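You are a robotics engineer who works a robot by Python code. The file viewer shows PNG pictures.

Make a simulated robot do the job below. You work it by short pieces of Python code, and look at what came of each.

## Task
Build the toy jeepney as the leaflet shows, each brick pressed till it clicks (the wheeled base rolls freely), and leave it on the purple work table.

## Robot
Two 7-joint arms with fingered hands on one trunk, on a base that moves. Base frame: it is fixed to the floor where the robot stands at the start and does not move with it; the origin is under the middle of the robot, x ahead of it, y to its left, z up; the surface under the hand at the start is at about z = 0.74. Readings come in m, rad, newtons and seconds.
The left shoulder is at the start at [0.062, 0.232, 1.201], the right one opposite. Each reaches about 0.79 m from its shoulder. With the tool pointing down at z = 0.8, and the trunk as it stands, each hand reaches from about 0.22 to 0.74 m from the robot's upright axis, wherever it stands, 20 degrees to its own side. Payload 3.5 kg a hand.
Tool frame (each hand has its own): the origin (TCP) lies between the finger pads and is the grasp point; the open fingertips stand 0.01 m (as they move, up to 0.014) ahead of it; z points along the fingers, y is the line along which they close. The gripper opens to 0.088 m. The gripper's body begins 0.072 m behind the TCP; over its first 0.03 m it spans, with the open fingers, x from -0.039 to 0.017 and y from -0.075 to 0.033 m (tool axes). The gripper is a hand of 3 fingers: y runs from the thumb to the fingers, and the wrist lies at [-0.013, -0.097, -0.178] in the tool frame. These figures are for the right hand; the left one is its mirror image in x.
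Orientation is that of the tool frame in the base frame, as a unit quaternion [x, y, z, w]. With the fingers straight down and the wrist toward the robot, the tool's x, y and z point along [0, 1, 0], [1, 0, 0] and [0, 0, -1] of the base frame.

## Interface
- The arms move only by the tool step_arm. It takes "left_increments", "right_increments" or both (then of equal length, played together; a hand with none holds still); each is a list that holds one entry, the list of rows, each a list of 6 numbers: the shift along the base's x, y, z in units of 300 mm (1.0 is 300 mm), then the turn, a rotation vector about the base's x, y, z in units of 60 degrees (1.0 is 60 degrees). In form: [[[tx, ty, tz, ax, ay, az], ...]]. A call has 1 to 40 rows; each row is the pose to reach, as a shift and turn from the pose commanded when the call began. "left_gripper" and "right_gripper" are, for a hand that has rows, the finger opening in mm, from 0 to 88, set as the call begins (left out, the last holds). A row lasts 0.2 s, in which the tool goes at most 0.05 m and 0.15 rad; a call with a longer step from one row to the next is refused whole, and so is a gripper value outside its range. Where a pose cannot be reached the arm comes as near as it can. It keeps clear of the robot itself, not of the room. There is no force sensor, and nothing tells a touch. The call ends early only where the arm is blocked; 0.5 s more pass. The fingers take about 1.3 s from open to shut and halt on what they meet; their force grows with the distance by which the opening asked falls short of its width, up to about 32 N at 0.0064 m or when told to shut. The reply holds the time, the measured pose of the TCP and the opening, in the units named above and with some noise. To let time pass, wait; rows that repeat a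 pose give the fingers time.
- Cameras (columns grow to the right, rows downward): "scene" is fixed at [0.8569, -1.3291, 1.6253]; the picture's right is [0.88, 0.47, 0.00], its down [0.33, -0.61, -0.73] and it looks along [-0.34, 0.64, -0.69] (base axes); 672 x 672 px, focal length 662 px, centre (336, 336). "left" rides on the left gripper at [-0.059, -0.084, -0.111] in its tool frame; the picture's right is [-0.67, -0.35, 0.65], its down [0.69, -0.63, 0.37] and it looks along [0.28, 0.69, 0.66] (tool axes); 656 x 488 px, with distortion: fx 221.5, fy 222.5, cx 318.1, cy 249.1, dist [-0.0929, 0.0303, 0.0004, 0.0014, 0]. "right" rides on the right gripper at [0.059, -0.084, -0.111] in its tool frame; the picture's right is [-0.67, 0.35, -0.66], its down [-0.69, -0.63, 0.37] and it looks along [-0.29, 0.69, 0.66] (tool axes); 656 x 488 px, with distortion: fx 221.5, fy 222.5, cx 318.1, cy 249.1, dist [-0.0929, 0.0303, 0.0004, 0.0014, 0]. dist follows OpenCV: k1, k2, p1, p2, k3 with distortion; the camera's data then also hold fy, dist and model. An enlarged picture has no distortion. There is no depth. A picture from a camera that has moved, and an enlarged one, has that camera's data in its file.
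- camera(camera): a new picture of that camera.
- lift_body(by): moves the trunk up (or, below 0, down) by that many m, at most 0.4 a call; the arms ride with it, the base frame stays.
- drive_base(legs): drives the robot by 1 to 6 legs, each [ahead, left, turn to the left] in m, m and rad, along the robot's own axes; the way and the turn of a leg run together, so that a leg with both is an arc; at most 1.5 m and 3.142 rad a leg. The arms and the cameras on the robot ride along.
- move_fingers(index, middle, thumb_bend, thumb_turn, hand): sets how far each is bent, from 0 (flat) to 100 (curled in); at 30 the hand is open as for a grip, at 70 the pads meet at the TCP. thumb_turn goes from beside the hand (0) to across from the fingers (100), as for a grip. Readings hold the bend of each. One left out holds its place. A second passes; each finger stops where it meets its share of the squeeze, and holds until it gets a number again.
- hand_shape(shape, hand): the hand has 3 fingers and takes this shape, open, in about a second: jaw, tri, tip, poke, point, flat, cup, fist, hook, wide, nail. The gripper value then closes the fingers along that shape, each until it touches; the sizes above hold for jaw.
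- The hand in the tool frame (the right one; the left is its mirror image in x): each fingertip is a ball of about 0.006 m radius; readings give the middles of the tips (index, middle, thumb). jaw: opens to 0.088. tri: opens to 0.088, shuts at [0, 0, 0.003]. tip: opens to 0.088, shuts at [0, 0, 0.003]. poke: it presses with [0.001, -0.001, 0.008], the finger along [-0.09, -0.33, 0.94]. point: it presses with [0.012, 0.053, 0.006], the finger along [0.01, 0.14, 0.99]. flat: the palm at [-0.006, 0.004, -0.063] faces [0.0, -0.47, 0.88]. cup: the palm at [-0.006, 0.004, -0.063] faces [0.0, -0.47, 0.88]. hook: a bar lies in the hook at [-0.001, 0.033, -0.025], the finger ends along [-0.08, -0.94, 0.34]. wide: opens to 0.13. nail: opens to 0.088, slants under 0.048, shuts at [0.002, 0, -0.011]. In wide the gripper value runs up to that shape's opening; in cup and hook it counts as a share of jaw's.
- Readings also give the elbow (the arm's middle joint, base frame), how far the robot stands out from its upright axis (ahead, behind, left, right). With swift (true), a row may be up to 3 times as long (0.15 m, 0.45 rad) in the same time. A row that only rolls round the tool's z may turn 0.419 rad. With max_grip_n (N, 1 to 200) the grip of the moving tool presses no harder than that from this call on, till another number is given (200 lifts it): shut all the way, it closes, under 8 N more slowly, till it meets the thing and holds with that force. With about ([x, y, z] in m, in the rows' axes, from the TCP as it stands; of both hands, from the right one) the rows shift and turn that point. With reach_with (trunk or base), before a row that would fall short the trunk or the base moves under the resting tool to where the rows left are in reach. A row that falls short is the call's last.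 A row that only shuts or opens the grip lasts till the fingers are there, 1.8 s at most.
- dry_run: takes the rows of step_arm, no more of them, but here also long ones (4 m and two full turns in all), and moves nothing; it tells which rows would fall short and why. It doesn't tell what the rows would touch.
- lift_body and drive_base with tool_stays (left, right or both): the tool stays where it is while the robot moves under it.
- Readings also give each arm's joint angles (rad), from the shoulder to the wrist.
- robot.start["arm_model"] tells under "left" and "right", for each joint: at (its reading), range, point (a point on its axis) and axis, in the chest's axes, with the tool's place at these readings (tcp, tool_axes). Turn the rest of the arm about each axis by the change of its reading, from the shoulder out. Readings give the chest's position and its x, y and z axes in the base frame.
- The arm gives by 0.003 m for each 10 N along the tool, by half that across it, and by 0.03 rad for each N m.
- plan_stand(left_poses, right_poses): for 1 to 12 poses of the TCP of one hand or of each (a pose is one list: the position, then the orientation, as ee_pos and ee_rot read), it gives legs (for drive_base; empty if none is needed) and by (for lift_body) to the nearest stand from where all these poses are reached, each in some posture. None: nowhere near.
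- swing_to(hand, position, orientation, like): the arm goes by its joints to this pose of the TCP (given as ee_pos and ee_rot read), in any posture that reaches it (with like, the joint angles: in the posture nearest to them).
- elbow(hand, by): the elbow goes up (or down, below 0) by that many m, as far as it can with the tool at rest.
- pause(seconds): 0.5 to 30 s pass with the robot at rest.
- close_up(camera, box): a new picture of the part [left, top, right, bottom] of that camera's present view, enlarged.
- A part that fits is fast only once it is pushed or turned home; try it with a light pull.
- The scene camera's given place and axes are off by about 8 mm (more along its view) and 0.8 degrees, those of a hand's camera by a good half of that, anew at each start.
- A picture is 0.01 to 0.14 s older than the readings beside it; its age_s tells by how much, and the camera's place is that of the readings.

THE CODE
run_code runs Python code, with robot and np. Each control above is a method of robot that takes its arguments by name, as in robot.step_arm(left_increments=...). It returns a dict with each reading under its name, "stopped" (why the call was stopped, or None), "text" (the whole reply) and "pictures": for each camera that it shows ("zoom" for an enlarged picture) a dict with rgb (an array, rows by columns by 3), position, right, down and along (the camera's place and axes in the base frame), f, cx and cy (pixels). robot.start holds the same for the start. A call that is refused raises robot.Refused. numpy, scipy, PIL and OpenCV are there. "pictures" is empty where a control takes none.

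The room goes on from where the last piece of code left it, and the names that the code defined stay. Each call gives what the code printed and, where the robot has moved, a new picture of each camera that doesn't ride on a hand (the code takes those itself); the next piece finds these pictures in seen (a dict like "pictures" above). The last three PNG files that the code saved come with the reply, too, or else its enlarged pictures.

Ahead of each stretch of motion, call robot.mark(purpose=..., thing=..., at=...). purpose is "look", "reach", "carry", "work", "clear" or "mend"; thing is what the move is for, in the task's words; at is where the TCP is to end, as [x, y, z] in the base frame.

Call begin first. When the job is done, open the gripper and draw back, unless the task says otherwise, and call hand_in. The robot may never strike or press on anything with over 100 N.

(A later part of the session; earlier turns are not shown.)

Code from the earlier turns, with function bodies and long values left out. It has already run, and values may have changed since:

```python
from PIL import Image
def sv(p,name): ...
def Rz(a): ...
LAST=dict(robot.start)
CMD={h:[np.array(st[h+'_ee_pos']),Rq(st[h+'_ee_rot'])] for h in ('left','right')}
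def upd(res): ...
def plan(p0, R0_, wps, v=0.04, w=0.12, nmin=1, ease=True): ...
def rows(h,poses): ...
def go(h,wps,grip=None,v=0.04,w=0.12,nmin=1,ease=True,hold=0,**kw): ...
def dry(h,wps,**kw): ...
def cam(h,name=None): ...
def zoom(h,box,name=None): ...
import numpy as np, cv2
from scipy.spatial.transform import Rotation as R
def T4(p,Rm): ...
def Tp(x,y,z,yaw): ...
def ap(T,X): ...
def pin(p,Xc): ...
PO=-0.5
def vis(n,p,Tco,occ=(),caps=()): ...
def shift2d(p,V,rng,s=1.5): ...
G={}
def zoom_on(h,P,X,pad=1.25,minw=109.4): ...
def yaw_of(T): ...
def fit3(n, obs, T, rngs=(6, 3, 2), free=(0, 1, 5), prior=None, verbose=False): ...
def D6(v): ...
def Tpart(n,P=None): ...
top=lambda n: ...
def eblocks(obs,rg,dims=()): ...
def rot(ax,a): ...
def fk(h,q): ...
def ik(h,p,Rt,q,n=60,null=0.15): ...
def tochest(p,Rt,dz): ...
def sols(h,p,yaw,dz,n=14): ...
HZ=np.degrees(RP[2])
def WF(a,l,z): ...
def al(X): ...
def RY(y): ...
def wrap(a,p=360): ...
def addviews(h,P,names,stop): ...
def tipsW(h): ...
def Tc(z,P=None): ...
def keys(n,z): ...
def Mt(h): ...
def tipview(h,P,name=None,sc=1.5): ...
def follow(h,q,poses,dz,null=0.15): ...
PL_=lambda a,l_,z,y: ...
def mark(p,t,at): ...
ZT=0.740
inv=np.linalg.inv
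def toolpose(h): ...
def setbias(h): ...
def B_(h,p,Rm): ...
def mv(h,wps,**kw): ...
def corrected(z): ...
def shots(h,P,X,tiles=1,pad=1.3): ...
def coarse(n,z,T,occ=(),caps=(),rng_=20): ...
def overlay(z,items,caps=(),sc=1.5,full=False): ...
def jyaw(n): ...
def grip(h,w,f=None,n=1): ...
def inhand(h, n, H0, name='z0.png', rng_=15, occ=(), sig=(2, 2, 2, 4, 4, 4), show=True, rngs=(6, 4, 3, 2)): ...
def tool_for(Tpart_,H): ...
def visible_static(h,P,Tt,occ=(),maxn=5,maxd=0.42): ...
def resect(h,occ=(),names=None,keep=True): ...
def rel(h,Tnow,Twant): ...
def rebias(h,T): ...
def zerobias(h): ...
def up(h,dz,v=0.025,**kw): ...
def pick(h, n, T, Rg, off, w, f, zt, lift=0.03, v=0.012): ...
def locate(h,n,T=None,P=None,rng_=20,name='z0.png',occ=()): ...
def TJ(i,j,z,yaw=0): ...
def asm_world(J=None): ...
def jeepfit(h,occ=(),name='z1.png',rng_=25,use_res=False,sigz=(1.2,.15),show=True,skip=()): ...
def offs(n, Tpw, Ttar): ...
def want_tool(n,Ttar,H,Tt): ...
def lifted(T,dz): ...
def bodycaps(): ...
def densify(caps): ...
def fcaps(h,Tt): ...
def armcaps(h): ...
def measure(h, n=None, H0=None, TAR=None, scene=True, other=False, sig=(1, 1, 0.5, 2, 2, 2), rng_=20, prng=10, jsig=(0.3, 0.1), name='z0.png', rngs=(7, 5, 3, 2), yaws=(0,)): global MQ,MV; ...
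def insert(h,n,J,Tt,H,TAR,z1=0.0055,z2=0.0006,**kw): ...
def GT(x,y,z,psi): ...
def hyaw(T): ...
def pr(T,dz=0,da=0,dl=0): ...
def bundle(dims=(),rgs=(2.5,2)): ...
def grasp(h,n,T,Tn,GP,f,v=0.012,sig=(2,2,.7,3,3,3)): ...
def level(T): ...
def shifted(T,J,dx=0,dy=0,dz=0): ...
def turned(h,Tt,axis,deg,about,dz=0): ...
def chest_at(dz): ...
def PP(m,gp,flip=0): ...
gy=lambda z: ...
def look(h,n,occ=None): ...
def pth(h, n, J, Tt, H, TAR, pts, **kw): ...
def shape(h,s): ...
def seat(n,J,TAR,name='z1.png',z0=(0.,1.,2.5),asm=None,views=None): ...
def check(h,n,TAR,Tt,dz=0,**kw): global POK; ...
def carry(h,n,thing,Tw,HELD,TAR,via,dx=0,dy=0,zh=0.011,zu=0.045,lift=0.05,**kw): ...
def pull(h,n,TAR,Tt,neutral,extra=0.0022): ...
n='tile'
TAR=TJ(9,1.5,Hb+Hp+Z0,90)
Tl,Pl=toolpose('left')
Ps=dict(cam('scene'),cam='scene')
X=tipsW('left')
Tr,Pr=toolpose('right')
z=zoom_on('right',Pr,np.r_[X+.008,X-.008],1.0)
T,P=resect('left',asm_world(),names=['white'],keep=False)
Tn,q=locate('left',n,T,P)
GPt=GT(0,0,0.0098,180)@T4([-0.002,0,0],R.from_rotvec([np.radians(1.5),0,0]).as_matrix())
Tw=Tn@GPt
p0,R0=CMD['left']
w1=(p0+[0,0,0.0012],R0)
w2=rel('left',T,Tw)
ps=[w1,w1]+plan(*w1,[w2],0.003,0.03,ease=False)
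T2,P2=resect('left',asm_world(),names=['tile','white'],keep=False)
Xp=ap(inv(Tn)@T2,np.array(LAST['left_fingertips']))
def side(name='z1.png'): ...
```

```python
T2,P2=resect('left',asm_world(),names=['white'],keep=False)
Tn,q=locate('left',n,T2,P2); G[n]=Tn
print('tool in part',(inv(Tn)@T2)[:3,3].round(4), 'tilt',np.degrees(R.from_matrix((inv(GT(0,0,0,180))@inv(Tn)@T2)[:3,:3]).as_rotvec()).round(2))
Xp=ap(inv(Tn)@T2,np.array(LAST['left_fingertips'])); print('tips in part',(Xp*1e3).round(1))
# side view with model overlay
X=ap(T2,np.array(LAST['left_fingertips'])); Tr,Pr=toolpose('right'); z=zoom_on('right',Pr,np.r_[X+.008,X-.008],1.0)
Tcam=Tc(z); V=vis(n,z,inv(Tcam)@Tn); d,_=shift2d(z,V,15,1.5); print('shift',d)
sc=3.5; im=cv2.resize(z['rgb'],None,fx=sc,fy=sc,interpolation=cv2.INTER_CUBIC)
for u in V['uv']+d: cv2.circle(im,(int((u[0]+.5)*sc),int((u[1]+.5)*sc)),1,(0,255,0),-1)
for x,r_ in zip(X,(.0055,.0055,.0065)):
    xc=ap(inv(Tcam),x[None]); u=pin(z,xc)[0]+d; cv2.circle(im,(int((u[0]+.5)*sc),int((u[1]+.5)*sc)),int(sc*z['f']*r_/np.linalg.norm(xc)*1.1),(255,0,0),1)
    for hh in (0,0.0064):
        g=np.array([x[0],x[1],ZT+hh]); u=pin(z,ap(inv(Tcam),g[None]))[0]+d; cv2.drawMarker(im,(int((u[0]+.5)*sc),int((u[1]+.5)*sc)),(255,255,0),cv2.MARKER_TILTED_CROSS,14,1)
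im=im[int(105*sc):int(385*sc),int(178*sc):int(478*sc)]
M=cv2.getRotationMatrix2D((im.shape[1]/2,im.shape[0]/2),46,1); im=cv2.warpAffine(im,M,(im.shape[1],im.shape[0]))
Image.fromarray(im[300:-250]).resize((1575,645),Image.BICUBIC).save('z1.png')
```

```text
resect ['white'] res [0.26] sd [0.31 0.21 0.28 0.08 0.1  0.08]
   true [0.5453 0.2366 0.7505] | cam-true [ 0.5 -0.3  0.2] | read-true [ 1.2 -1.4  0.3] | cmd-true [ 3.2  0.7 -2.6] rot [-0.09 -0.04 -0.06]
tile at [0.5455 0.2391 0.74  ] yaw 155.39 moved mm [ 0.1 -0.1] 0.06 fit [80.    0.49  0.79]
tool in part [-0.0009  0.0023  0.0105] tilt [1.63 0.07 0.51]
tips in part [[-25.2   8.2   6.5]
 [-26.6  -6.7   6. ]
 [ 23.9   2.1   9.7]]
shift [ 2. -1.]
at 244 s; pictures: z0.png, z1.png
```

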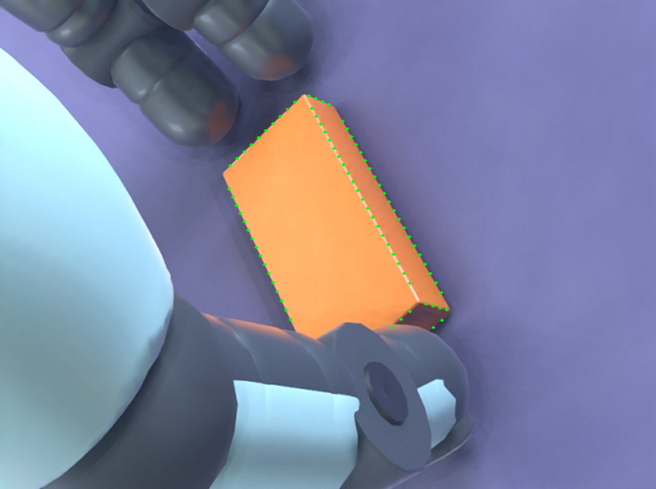

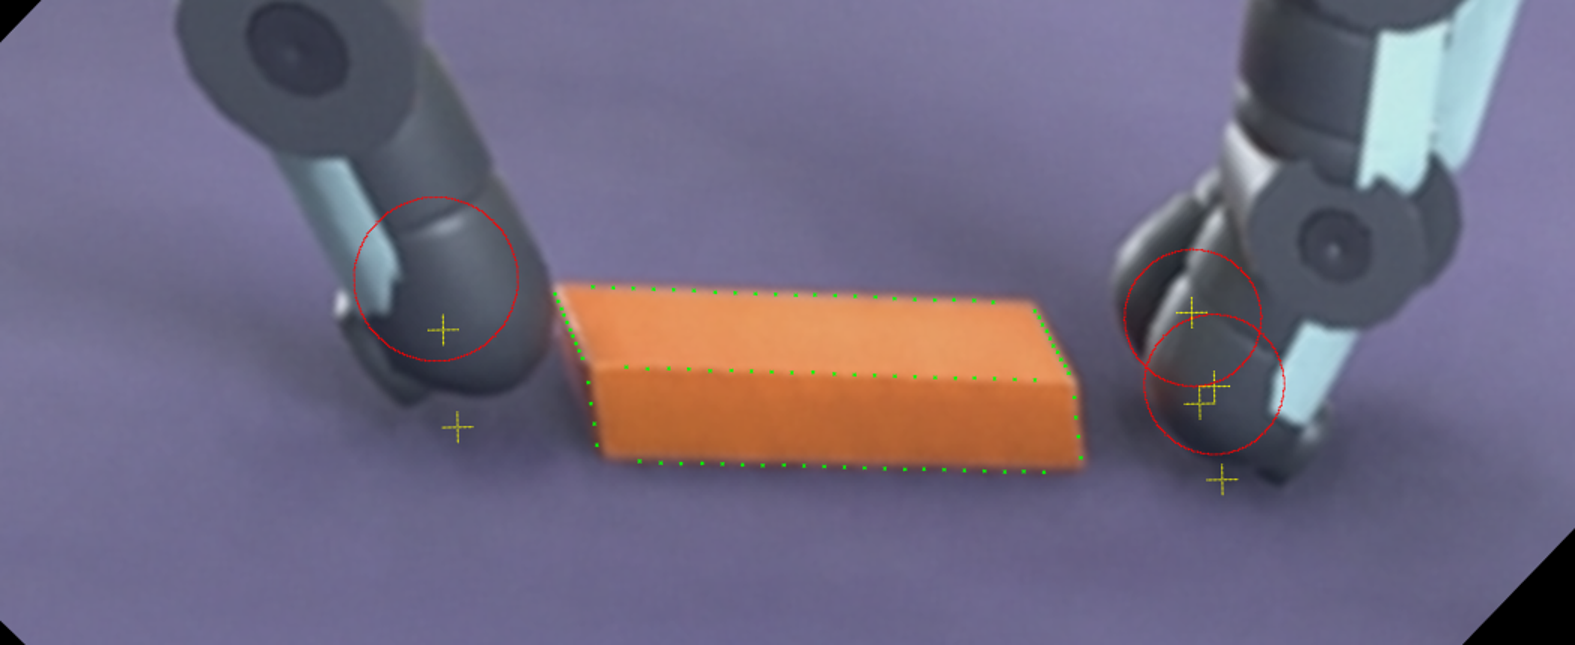

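```python
def sideview(n,Tn,T2,name='z1.png',rot=46):
    X=ap(T2,np.array(LAST['left_fingertips'])); Tr,Pr=toolpose('right'); z=zoom_on('right',Pr,np.r_[X+.008,X-.008],1.0)
    Tcam=Tc(z); V=vis(n,z,inv(Tcam)@Tn); d,_=shift2d(z,V,15,1.5)
    sc=3.5; im=cv2.resize(z['rgb'],None,fx=sc,fy=sc,interpolation=cv2.INTER_CUBIC)
    for u in V['uv']+d: cv2.circle(im,(int((u[0]+.5)*sc),int((u[1]+.5)*sc)),1,(0,255,0),-1)
    Xp=ap(inv(Tn),X)
    for x in Xp:
        for hh in (0,0.0064):
            g=ap(Tn,np.array([[x[0],x[1],hh]])); u=pin(z,ap(inv(Tcam),g))[0]+d; cv2.drawMarker(im,(int((u[0]+.5)*sc),int((u[1]+.5)*sc)),(255,255,0),cv2.MARKER_TILTED_CROSS,14,1)
    im=im[int(105*sc):int(385*sc),int(178*sc):int(478*sc)]
    M=cv2.getRotationMatrix2D((im.shape[1]/2,im.shape[0]/2),rot,1); im=cv2.warpAffine(im,M,(im.shape[1],im.shape[0]))
    Image.fromarray(im[300:-250]).resize((1575,645),Image.BICUBIC).save(name)
fm=ap(T2,np.array(LAST['left_fingertips'])[:2].mean(0))
w=turned('left',T2,T2[:3,0],-1.6,fm,dz=0.0); w=(w[0]+Tn[:3,:3]@[0.0005,-0.0006,0],w[1])
go('left',[w],v=0.004,w=0.02,ease=False)
T2,P2=resect('left',asm_world(),names=['white'],keep=False)
sideview(n,Tn,T2,'z0.png')
```

```text
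left at [ 0.2304 -0.7387  0.7495] err mm [2.5 0.5 2.3] deg [ 0.31  0.11 -0.22] grip 0.0375
Traceback (most recent call last):
  File "code139", line 17, in <module>
    T2,P2=resect('left',asm_world(),names=['white'],keep=False)
          ~~~~~~^^^^^^^^^^^^^^^^^^^^^^^^^^^^^^^^^^^^^^^^^^^^^^^
  File "code35", line 21, in resect
    Tt,P=toolpose(h); names=names or visible_static(h,P,Tt,occ)
         ~~~~~~~~^^^
  File "code32", line 4, in toolpose
    z=dict(cam(h),cam=h); return Tc(z)@inv(Mt(h)),z
                                 ~~^^^
  File "code26", line 18, in Tc
    if 'Tg' not in z: z['Tg']=Tcam(z)
                              ~~~~^^^
TypeError: 'numpy.ndarray' object is not callable
at 245 s; pictures: scene
```

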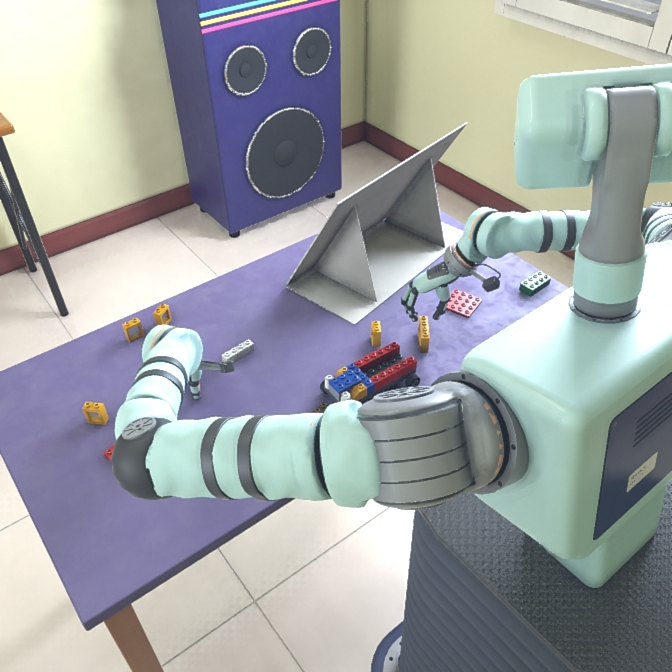

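```python
def Tcam(p):
    M=np.array([p['right'],p['down'],p['along']],float).T; U,_,Vt=np.linalg.svd(M); return T4(p['position'],U@Vt)
T2,P2=resect('left',asm_world(),names=['white'],keep=False)
sideview(n,Tn,T2,'z0.png')
print('tool in part',(inv(Tn)@T2)[:3,3].round(4))
```

```text
resect ['white'] res [0.28] sd [0.31 0.2  0.3  0.08 0.1  0.08]
   true [0.5456 0.2376 0.7497] | cam-true [ 0.4 -0.3 -0.4] | read-true [ 0.5 -0.9 -0.2] | cmd-true [ 2.6  0.5 -2.5] rot [ 0.02 -0.07 -0.01]
tool in part [-0.0008  0.0013  0.0098]
at 245 s; pictures: z0.png
```

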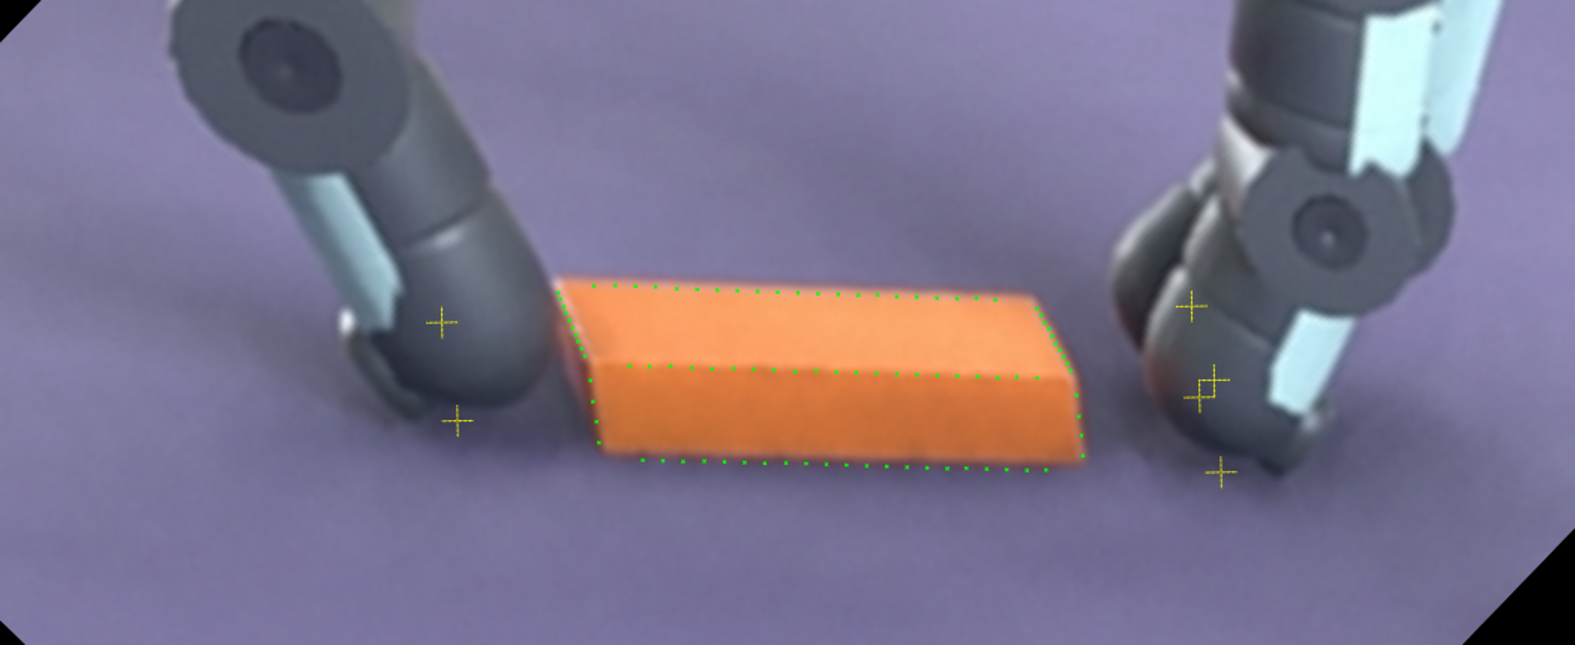

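```python
grip('left',0,3,n=3)
T2,P2=resect('left',asm_world(),names=['white'],keep=False)
HELD,z=inhand('left',n,inv(T2)@Tn,sig=(2,2,0.7,2,2,4))
Xp=ap(inv(HELD),np.array(LAST['left_fingertips'])); print('tips in part',(Xp*1e3).round(1))
sideview(n,T2@HELD,T2,'z1.png')
```

```text
grip 0.0286 tips [[-0.0055, 0.0189, 0.0025], [0.0096, 0.0195, 0.0029], [0.0, -0.0221, 0.0012]] bend [58.0, 58.0, 56.0, 100.0] t 246.3
resect ['white'] res [0.31] sd [0.31 0.2  0.29 0.08 0.1  0.08]
   true [0.5458 0.2377 0.7499] | cam-true [ 0.4 -0.2 -0.4] | read-true [ 0.5 -0.8 -0.3] | cmd-true [ 2.5  0.4 -2.7] rot [ 0.01 -0.09  0.01]
tile in hand: change mm/deg [ 0.21  0.75  0.04  0.15 -1.8  -1.26] sd [0.09 0.13 0.17 0.18 0.17 0.09] fit 68 0.11 1.0
tips in part [[-18.7   7.5   7.3]
 [-19.8  -7.5   7.3]
 [ 22.1   0.8   8.7]]
at 246 s; pictures: scene, z0.png, z1.png
```

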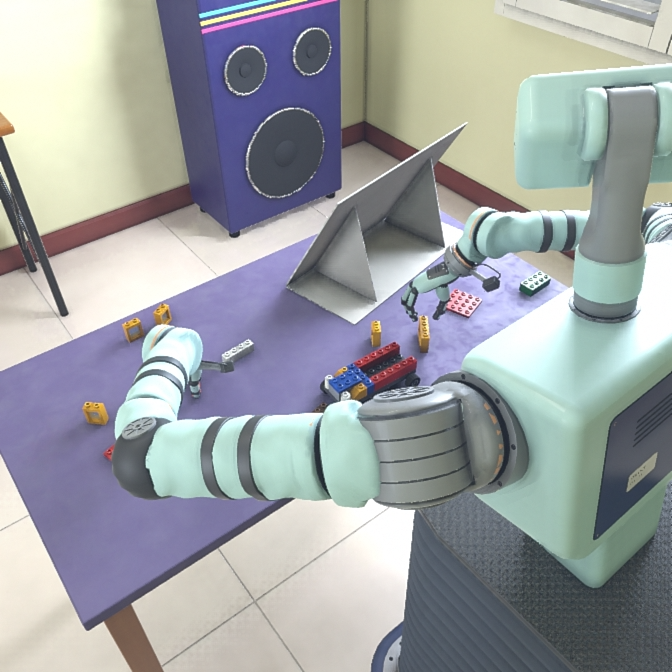

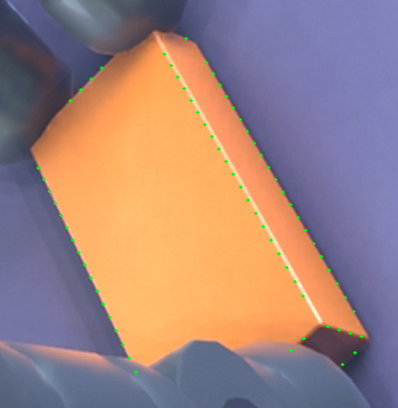

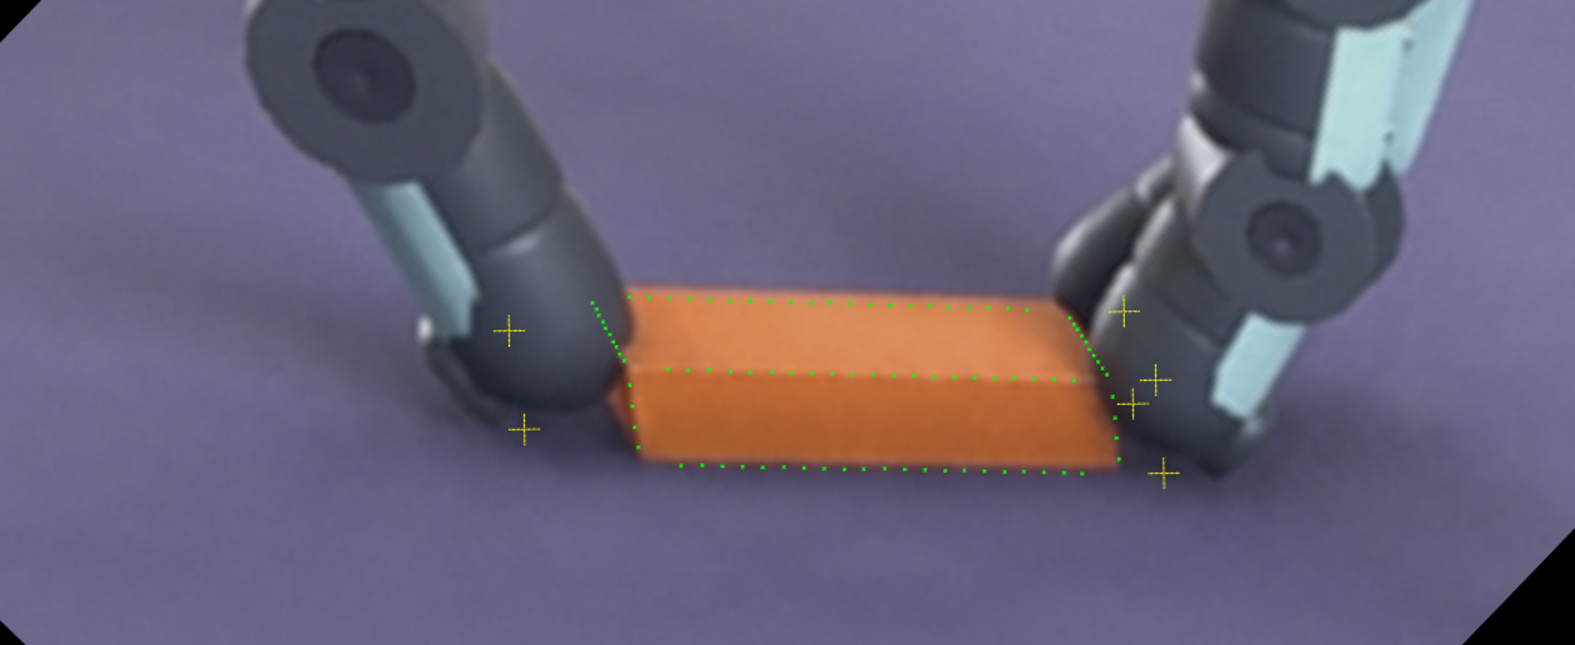

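```python
mark('carry','orange tile',(G['base']@TAR@inv(HELD))[:3,3])
up('left',0.006,v=0.002,ease=False)
T2,P2=resect('left',asm_world(),names=['white'],keep=False)
H1,z=inhand('left',n,HELD,sig=(2,2,2,4,4,4))
Xp=ap(inv(H1),np.array(LAST['left_fingertips'])); print('tips in part',(Xp*1e3).round(1),'tile z',(T2@H1)[2,3],LAST['clock'])
sideview(n,T2@H1,T2,'z1.png')
```

```text
left at [ 0.2302 -0.7385  0.755 ] err mm [2.3 0.7 1.8] deg [ 0.17 -0.18 -0.26] grip 0.0258
resect ['white'] res [0.33] sd [0.32 0.21 0.29 0.08 0.1  0.08]
   true [0.5453 0.2374 0.7547] | cam-true [-0.2  0.  -0.9] | read-true [ 1.  -0.8  0.3] | cmd-true [ 2.9  0.7 -1.4] rot [-0.06 -0.02 -0.08]
tile in hand: change mm/deg [ 0.2  -0.62  2.11 -1.19  3.07 -2.18] sd [0.1  0.14 0.2  0.34 0.17 0.13] fit 56 0.17 1.0
tips in part [[-17.    7.8   8.9]
 [-18.5  -6.9   7.7]
 [ 17.1  -0.   10.7]] tile z 0.7426264757805833 247.4
at 247 s; pictures: scene, z0.png, z1.png
```

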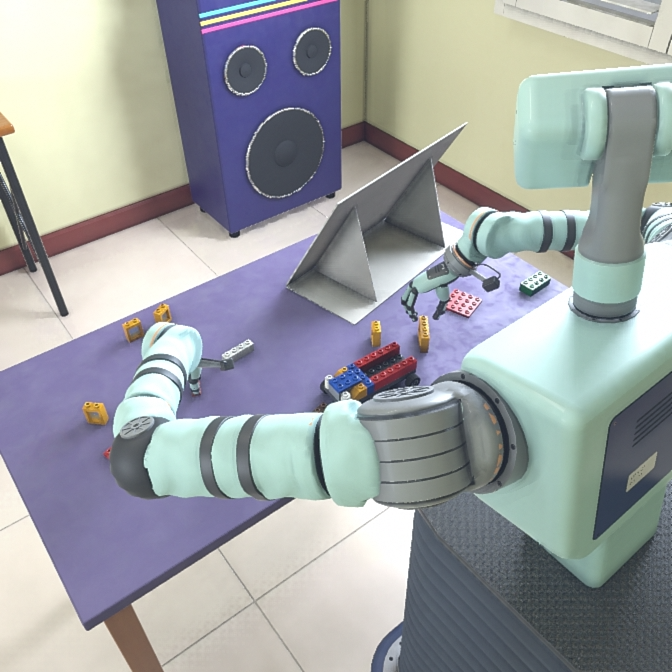

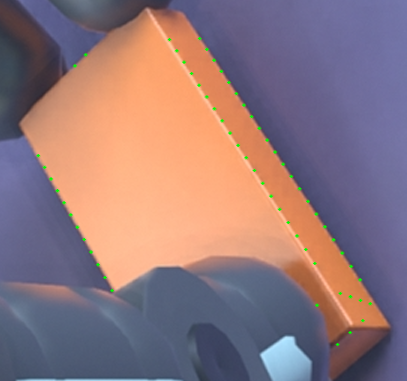

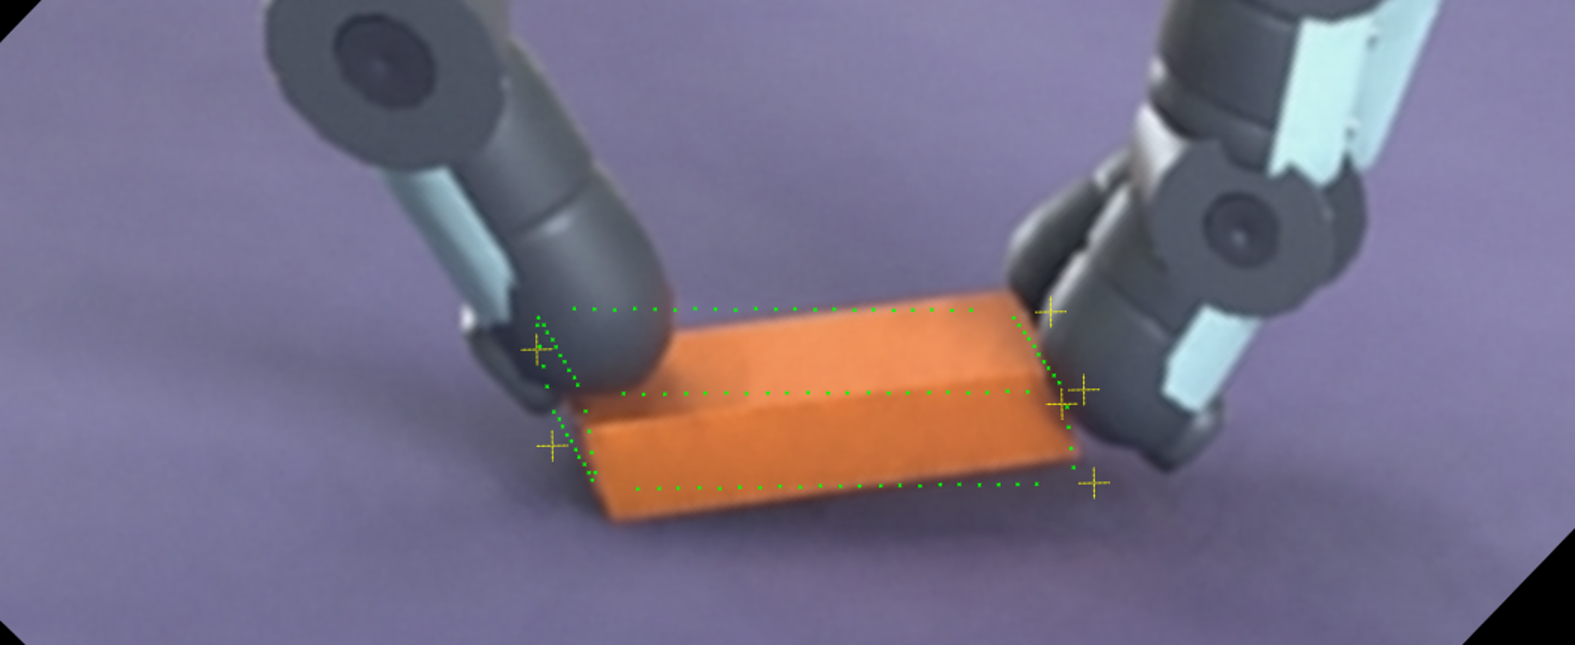

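```python
Tr,Pr=toolpose('right')
pts=np.array([WF(0.255,l_,ZT) for l_ in (0.12,0.30)]+[WF(0.30,0.2,ZT),WF(0.21,0.2,ZT)])
zr=zoom_on('right',Pr,pts,1.1); imr=zr['rgb'].copy()
def mark_pts(z,im):
    for a_ in (0.245,0.255,0.265):
        for l_ in np.arange(0.10,0.33,0.02):
            u=pin(z,ap(inv(Tc(z)),WF(a_,l_,ZT)[None]))[0]; cv2.circle(im,(int(round(u[0])),int(round(u[1]))),1,(255,255,0) if a_==0.255 else (255,0,0),-1)
mark_pts(zr,imr); Image.fromarray(imr).resize((1312,976),Image.BICUBIC).save('z0.png')
pl=cam('left','z1.png')
```

```text
at 247 s; pictures: z0.png, z1.png
```

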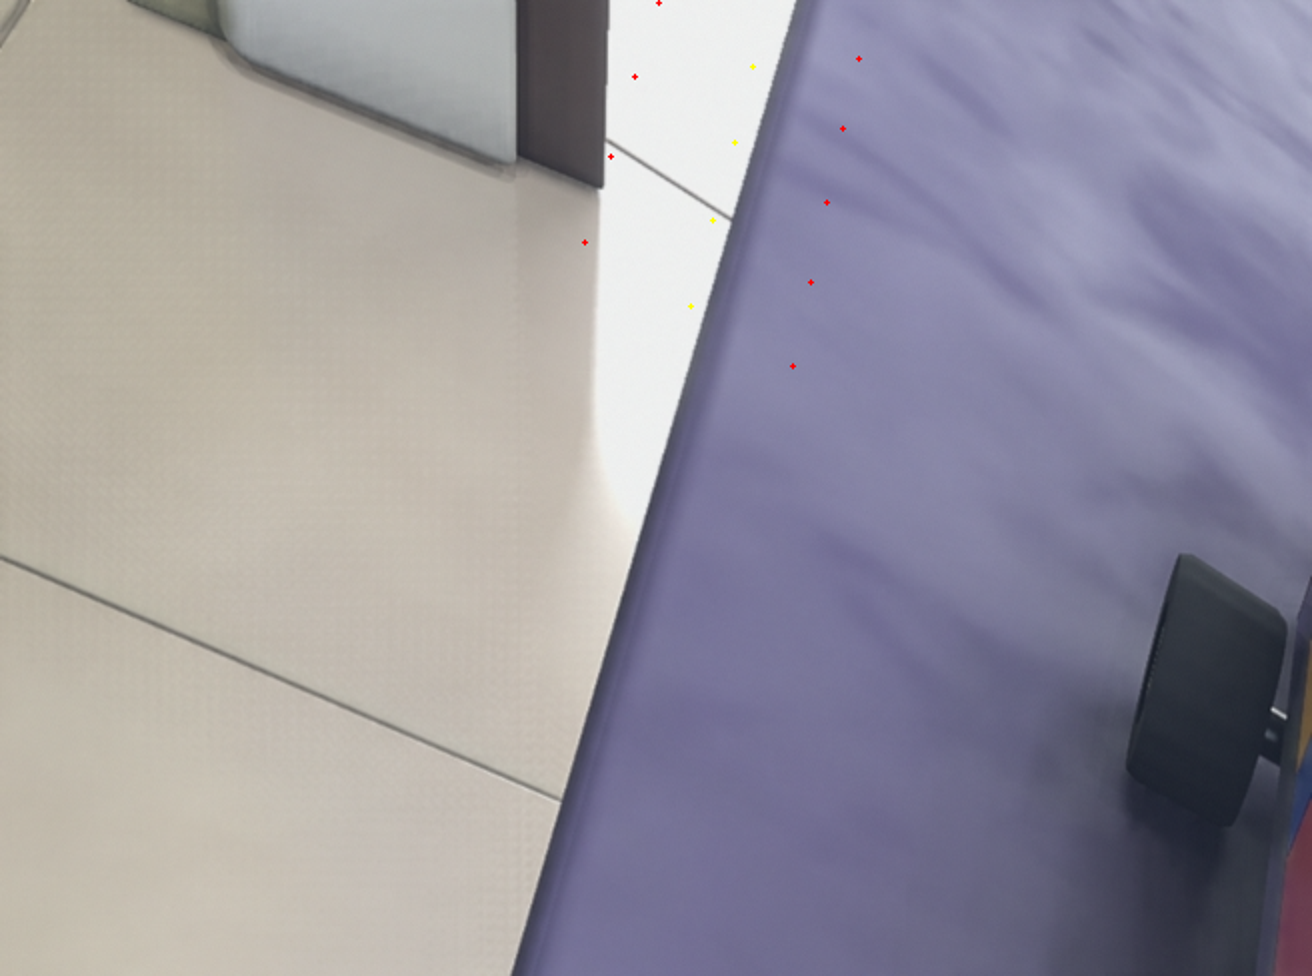

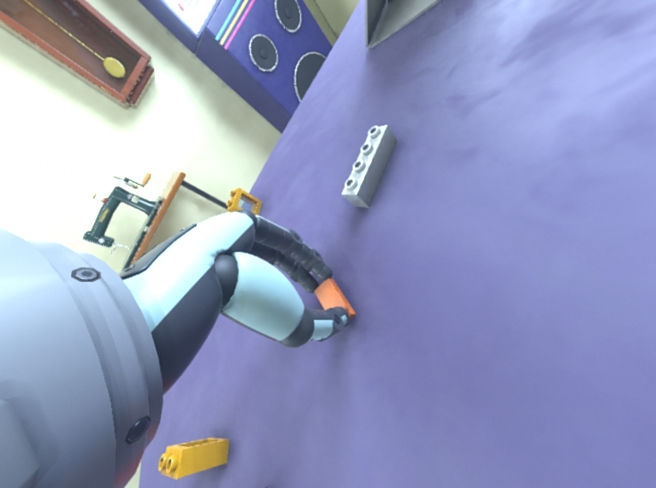

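```python
Tend=T4(WF(0.276,0.19,ZT),Rz(HZ+180))
GPt=GT(0,0,0.0104,180)@T4([-0.0015,0,0],np.eye(3)); Te=Tend@GPt
mark('mend','orange tile',Te[:3,3])
p0,R0=CMD['left']; ydir=R0[:,1]
w1=(p0-ydir*0.001,R0); w2=(p0-ydir*0.002+[0,0,-0.0053],R0)
ps=[w1]+plan(*w1,[w2],0.003,0.03,ease=False)
res=upd(robot.step_arm(left_increments=[rows('left',ps)],left_gripper=37.)); CMD['left']=[w2[0].copy(),w2[1].copy()]
T2,P2=resect('left',asm_world(),names=['white'],keep=False)
Tn,q=locate('left',n,T2,P2); G[n]=Tn
print('tool in part',(inv(Tn)@T2)[:3,3].round(4))
sideview(n,Tn,T2,'z1.png')
print(dry('left',[B_('left',*pr(Te))]))
```

```text
resect ['white'] res [0.27] sd [0.32 0.2  0.3  0.08 0.1  0.08]
   true [0.5432 0.2388 0.75  ] | cam-true [ 0.3 -0.6 -0.9] | read-true [ 0.5 -0.4 -0.4] | cmd-true [ 3.2  0.1 -2. ] rot [-0.05 -0.03 -0.04]
tile at [0.5435 0.2397 0.74  ] yaw 155.38 moved mm [-2.   0.6] -0.01 fit [86.    0.42  0.73]
tool in part [-0.0001  0.0009  0.01  ]
every row is in reach
at 249 s; pictures: scene, z0.png, z1.png
```

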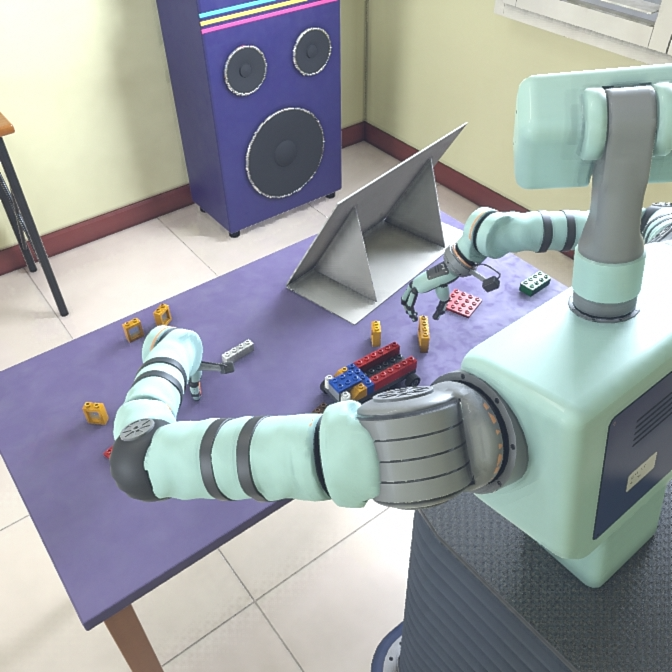

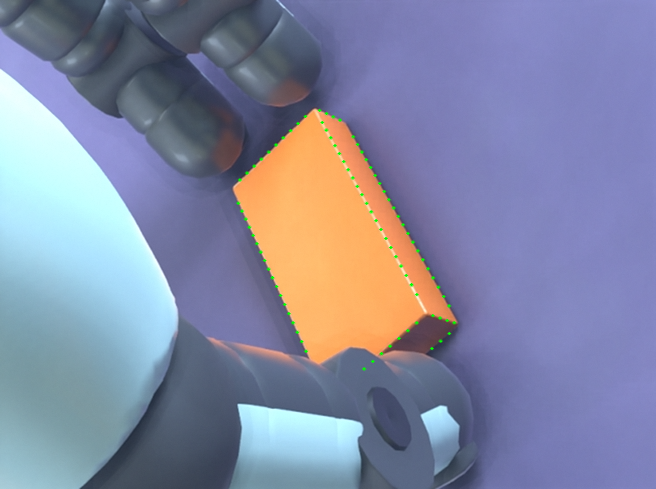

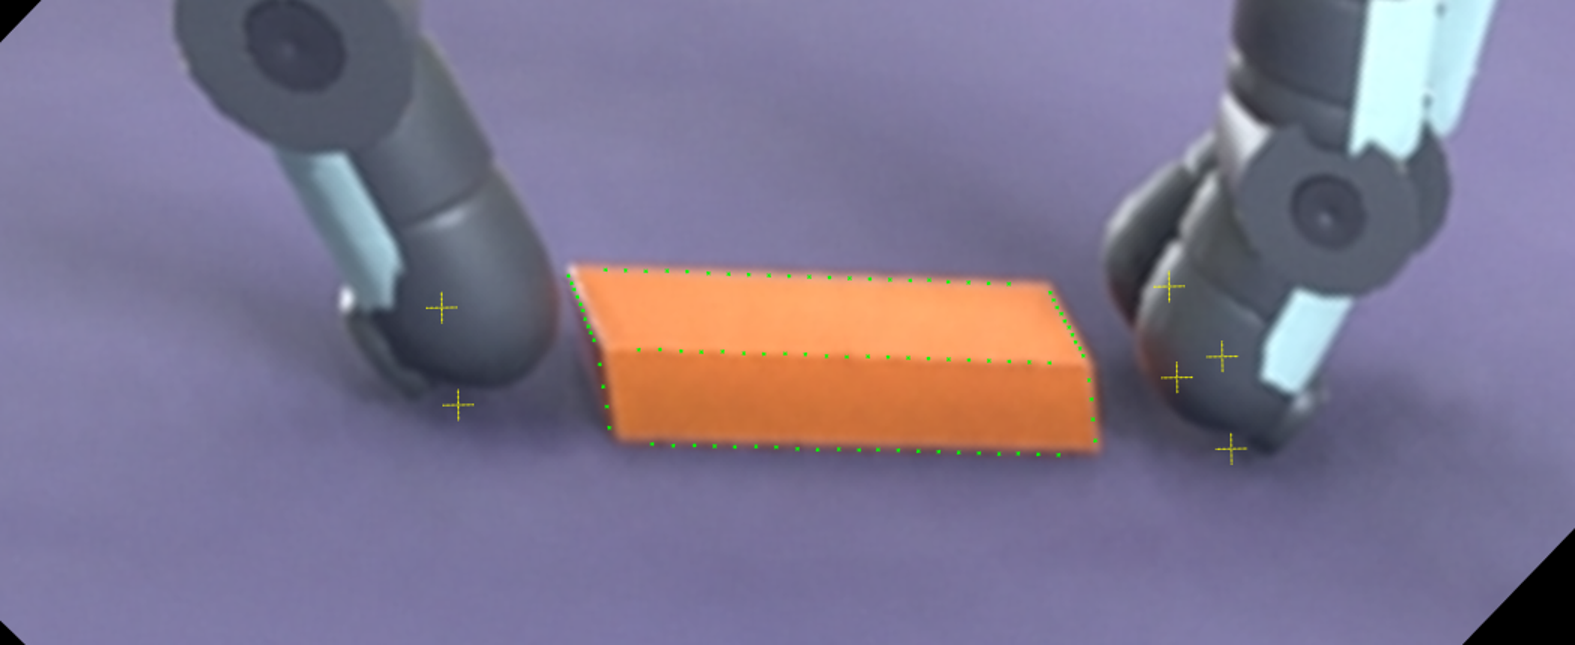

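```python
GPt=GT(0,0,0.0105,180)@T4([-0.0017,0,0],np.eye(3))
def tl(a,l,y): return T4(WF(a,l,ZT),Rz(HZ+y))@GPt
w0=rel('left',T2,Tn@GPt)
go('left',[w0],grip=31.5,v=0.002,ease=False)
zc=CMD['left'][0][2]
wps=[]
for a_,l_,y_ in [(0.50,0.252,172),(0.43,0.252,184),(0.34,0.240,184),(0.279,0.237,180)]:
    p_,R_=B_('left',*pr(tl(a_,l_,y_))); p_[2]=zc; wps.append((p_,R_))
go('left',wps,v=0.018,w=0.1)
T2,P2=toolpose('left')
print('cam',al(T2[:3,3]))
Tn,q=locate('left',n,T2,P2) if False else (T2@inv(GPt),None)
G[n]=Tp(Tn[0,3],Tn[1,3],ZT,yaw_of(Tn)); Tn,q=locate('left',n,T2,P2); G[n]=Tn
print('tool in part',(inv(Tn)@T2)[:3,3].round(4))
sideview(n,Tn,T2,'z1.png',rot=15)
```

```text
left at [ 0.2322 -0.7414  0.7499] err mm [ 2.4 -1.2  1.4] deg [ 0.14 -0.24 -0.23] grip 0.034
left at [ 0.476  -0.8432  0.7507] err mm [ 2.1 -0.9  2.2] deg [ 0.    0.   -0.18] grip 0.0325
cam [0.27761161 0.23553593 0.74961504]
tile at [0.2736 0.2366 0.74  ] yaw -178.41 moved mm [-4.  -0.6] 1.48 fit [6.   0.23 1.  ]
tool in part [-0.004   0.0012  0.0096]
at 254 s; pictures: scene, z0.png, z1.png
```

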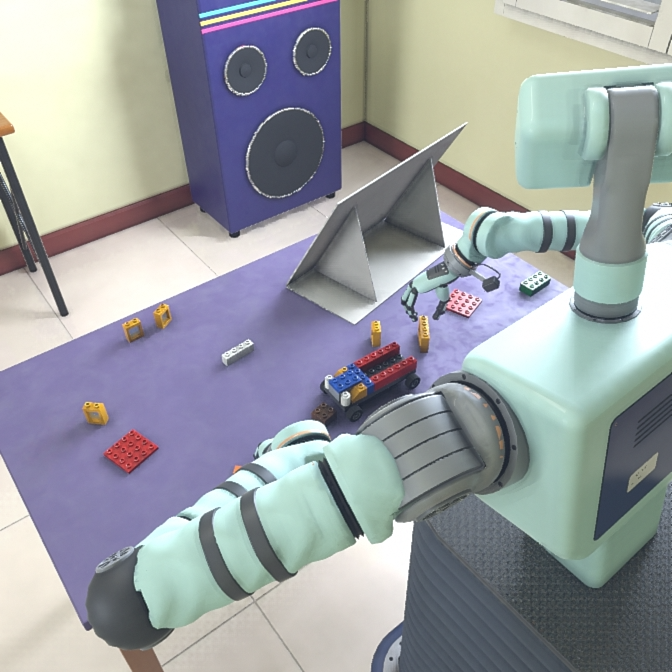

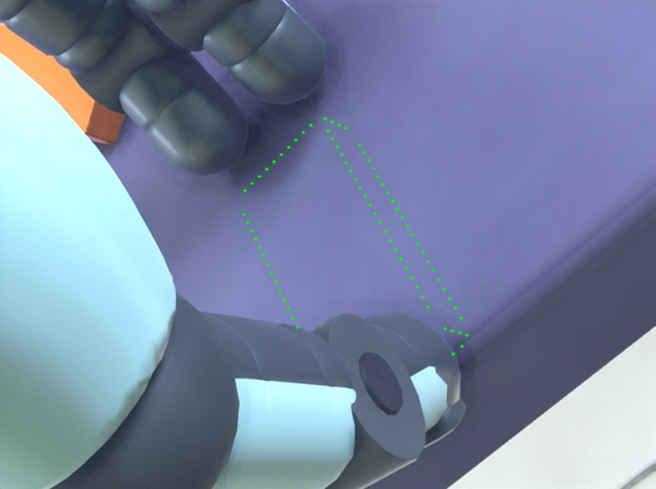

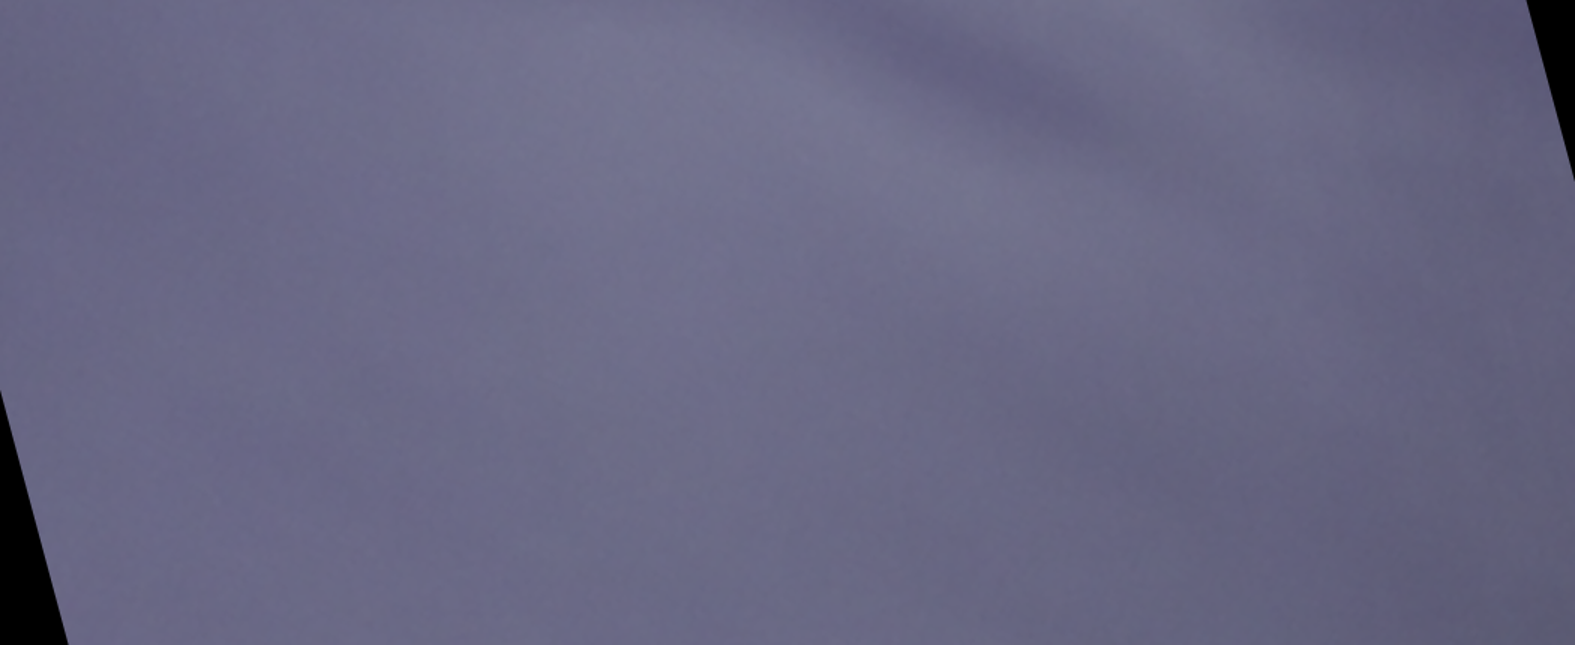

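```python
pl=cam('left','z0.png')
Ps=dict(cam('scene'),cam='scene'); zs=zoom_on('scene',Ps,np.array([WF(0.25,0.2,ZT),WF(0.40,0.32,ZT)]),1.2); sv(zs,'z1.png')
pz=cam('right','z2.png')
print(al(LAST['left_elbow']),LAST['left_joint angles'])
```

```text
[0.09359256 0.50967912 1.0093    ] [0.564, 1.258, -1.108, 2.423, 0.585, -1.482, 1.937]
at 254 s; pictures: z0.png, z1.png, z2.png
```

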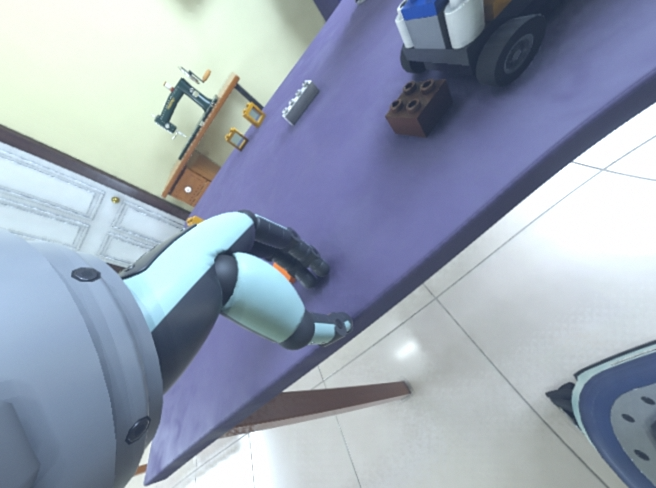

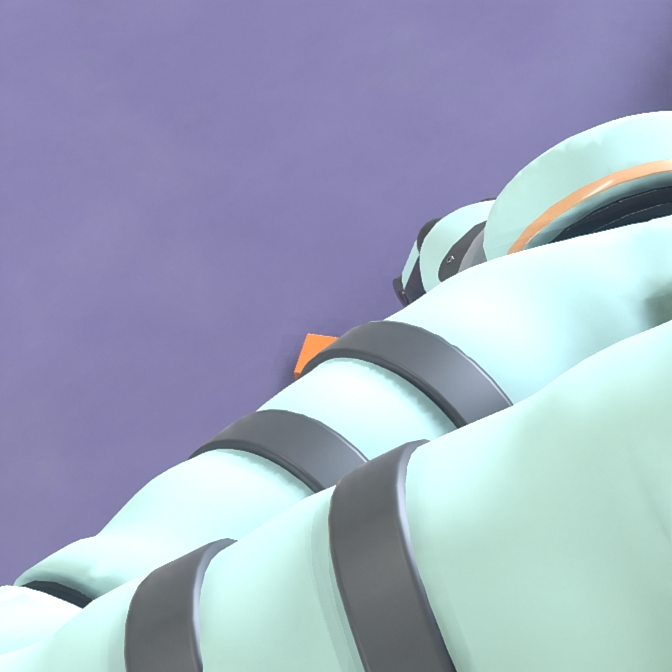

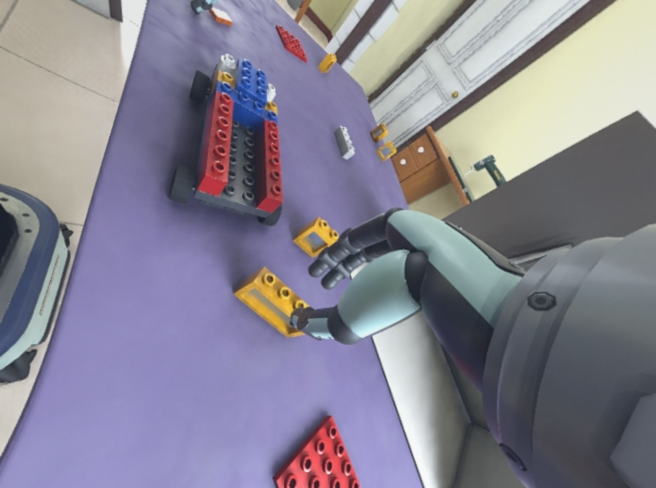

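```python
zr=dict(zoom('right',[170,0,280,82]),cam='right'); Image.fromarray(zr['rgb']).resize((1312,976),Image.BICUBIC).save('z0.png')
zl=dict(zoom('left',[235,235,345,317]),cam='left'); sv(zl,'z1.png')
def orange(z):
    im=z['rgb'].astype(int); m=(im[...,0]>150)&(im[...,0]-im[...,2]>70)&(im[...,0]-im[...,1]>35); return m
def bp(z,uv,zz):
    C=Tc(z); uv=np.atleast_2d(uv).astype(float); d=np.c_[(uv[:,0]-z['cx']-PO)/z['f'],(uv[:,1]-z['cy']-PO)/z['f'],np.ones(len(uv))]@C[:3,:3].T
    return C[:3,3]+d*((zz-C[2,3])/d[:,2])[:,None]
for z in (zr,zl,zs):
    m=orange(z); ys,xs=np.nonzero(m)
    if len(xs): X=bp(z,np.c_[xs,ys],ZT+0.005); A=np.array([al(x) for x in X[::7]]); print(z['cam'],len(xs),A.mean(0).round(4),A.min(0).round(3),A.max(0).round(3))
```

```text
right 5872 [0.3541 0.2134 0.745 ] [0.322 0.107 0.745] [0.467 0.436 0.745]
left 3880 [0.3321 0.2672 0.745 ] [0.315 0.259 0.745] [0.352 0.277 0.745]
scene 2189 [0.343  0.2033 0.745 ] [0.335 0.141 0.745] [0.351 0.284 0.745]
at 254 s; pictures: z0.png, z1.png
```

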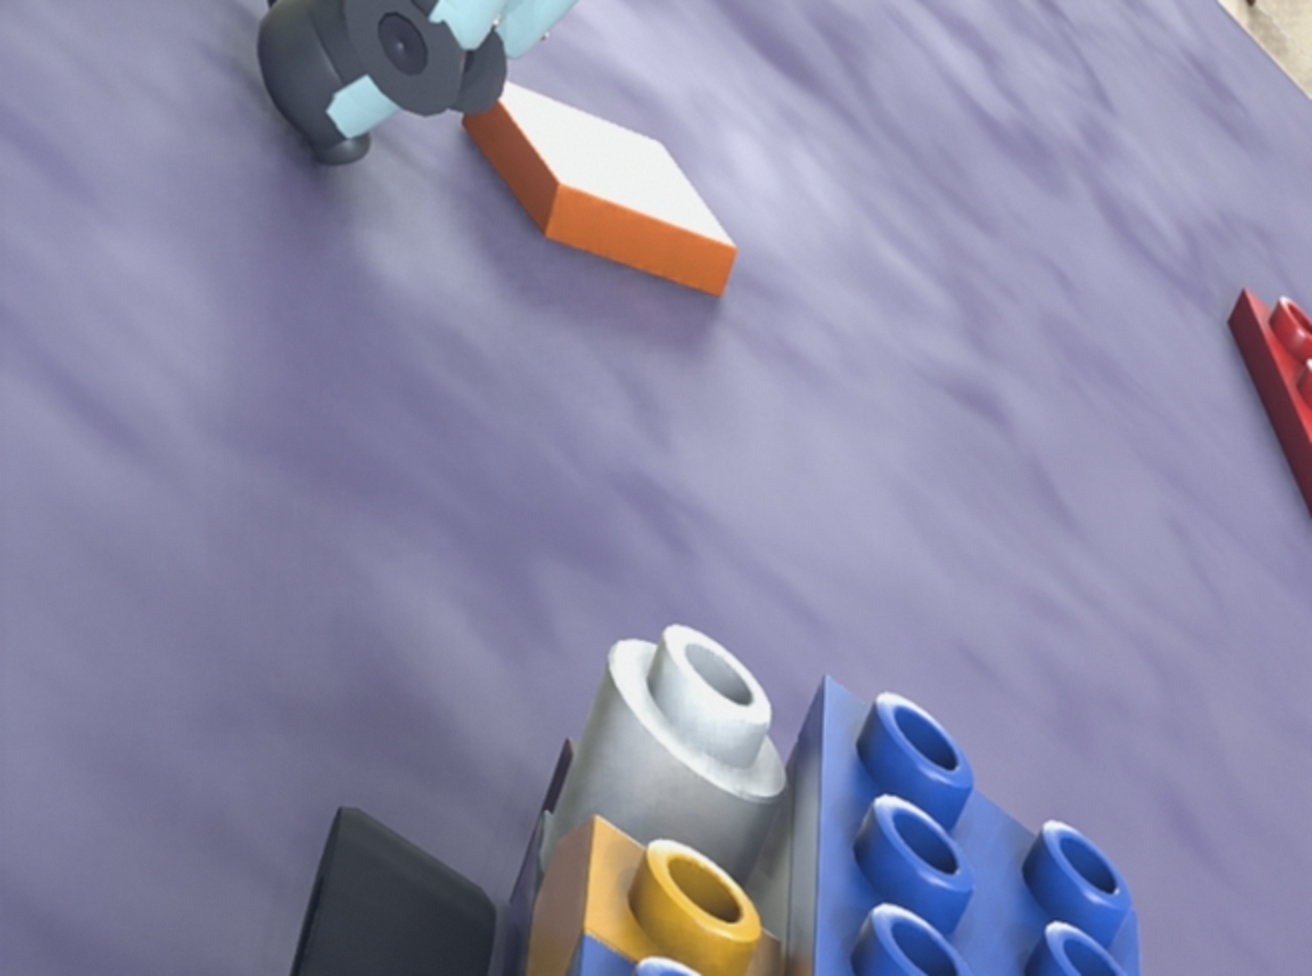

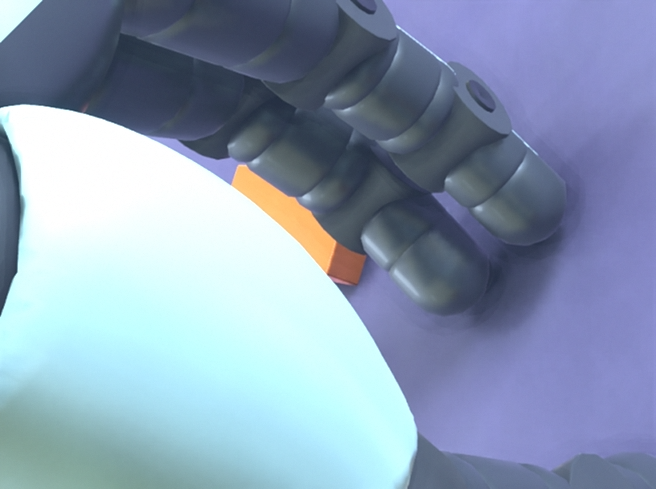

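```python
cs=bp(zr,np.array([[560,183],[737,249],[657,141],[497,80]])/2,ZT+0.0064); print([al(c).round(4) for c in cs])
c0=(cs[1]+cs[3])/2; d_=cs[1]-cs[0]; Tn=Tp(c0[0],c0[1],ZT,np.arctan2(d_[1],d_[0]))
zl2=dict(zoom('left',[235,235,345,317]),cam='left'); Tl,_=toolpose('left')
Tn,q=fit3(n,[(zr,Tc(zr),[],fcaps('left',Tl))],Tn,rngs=(6,4,3,2),free=(0,1,5)); print(al(Tn[:3,3]).round(4),wrap(np.degrees(yaw_of(Tn))-HZ),q)
G[n]=Tn
Image.fromarray(overlay(zl2,[(n,Tn)],[],sc=1,full=True)).save('z0.png')
```

```text
[array([0.3294, 0.2545, 0.7464]), array([0.3527, 0.2755, 0.7464]), array([0.3419, 0.2865, 0.7464]), array([0.3216, 0.2673, 0.7464])]
[0.3358 0.2709 0.74  ] 42.12089068854402 (99, 0.13016196603674307, 0.98989898989899)
at 254 s; pictures: z0.png
```

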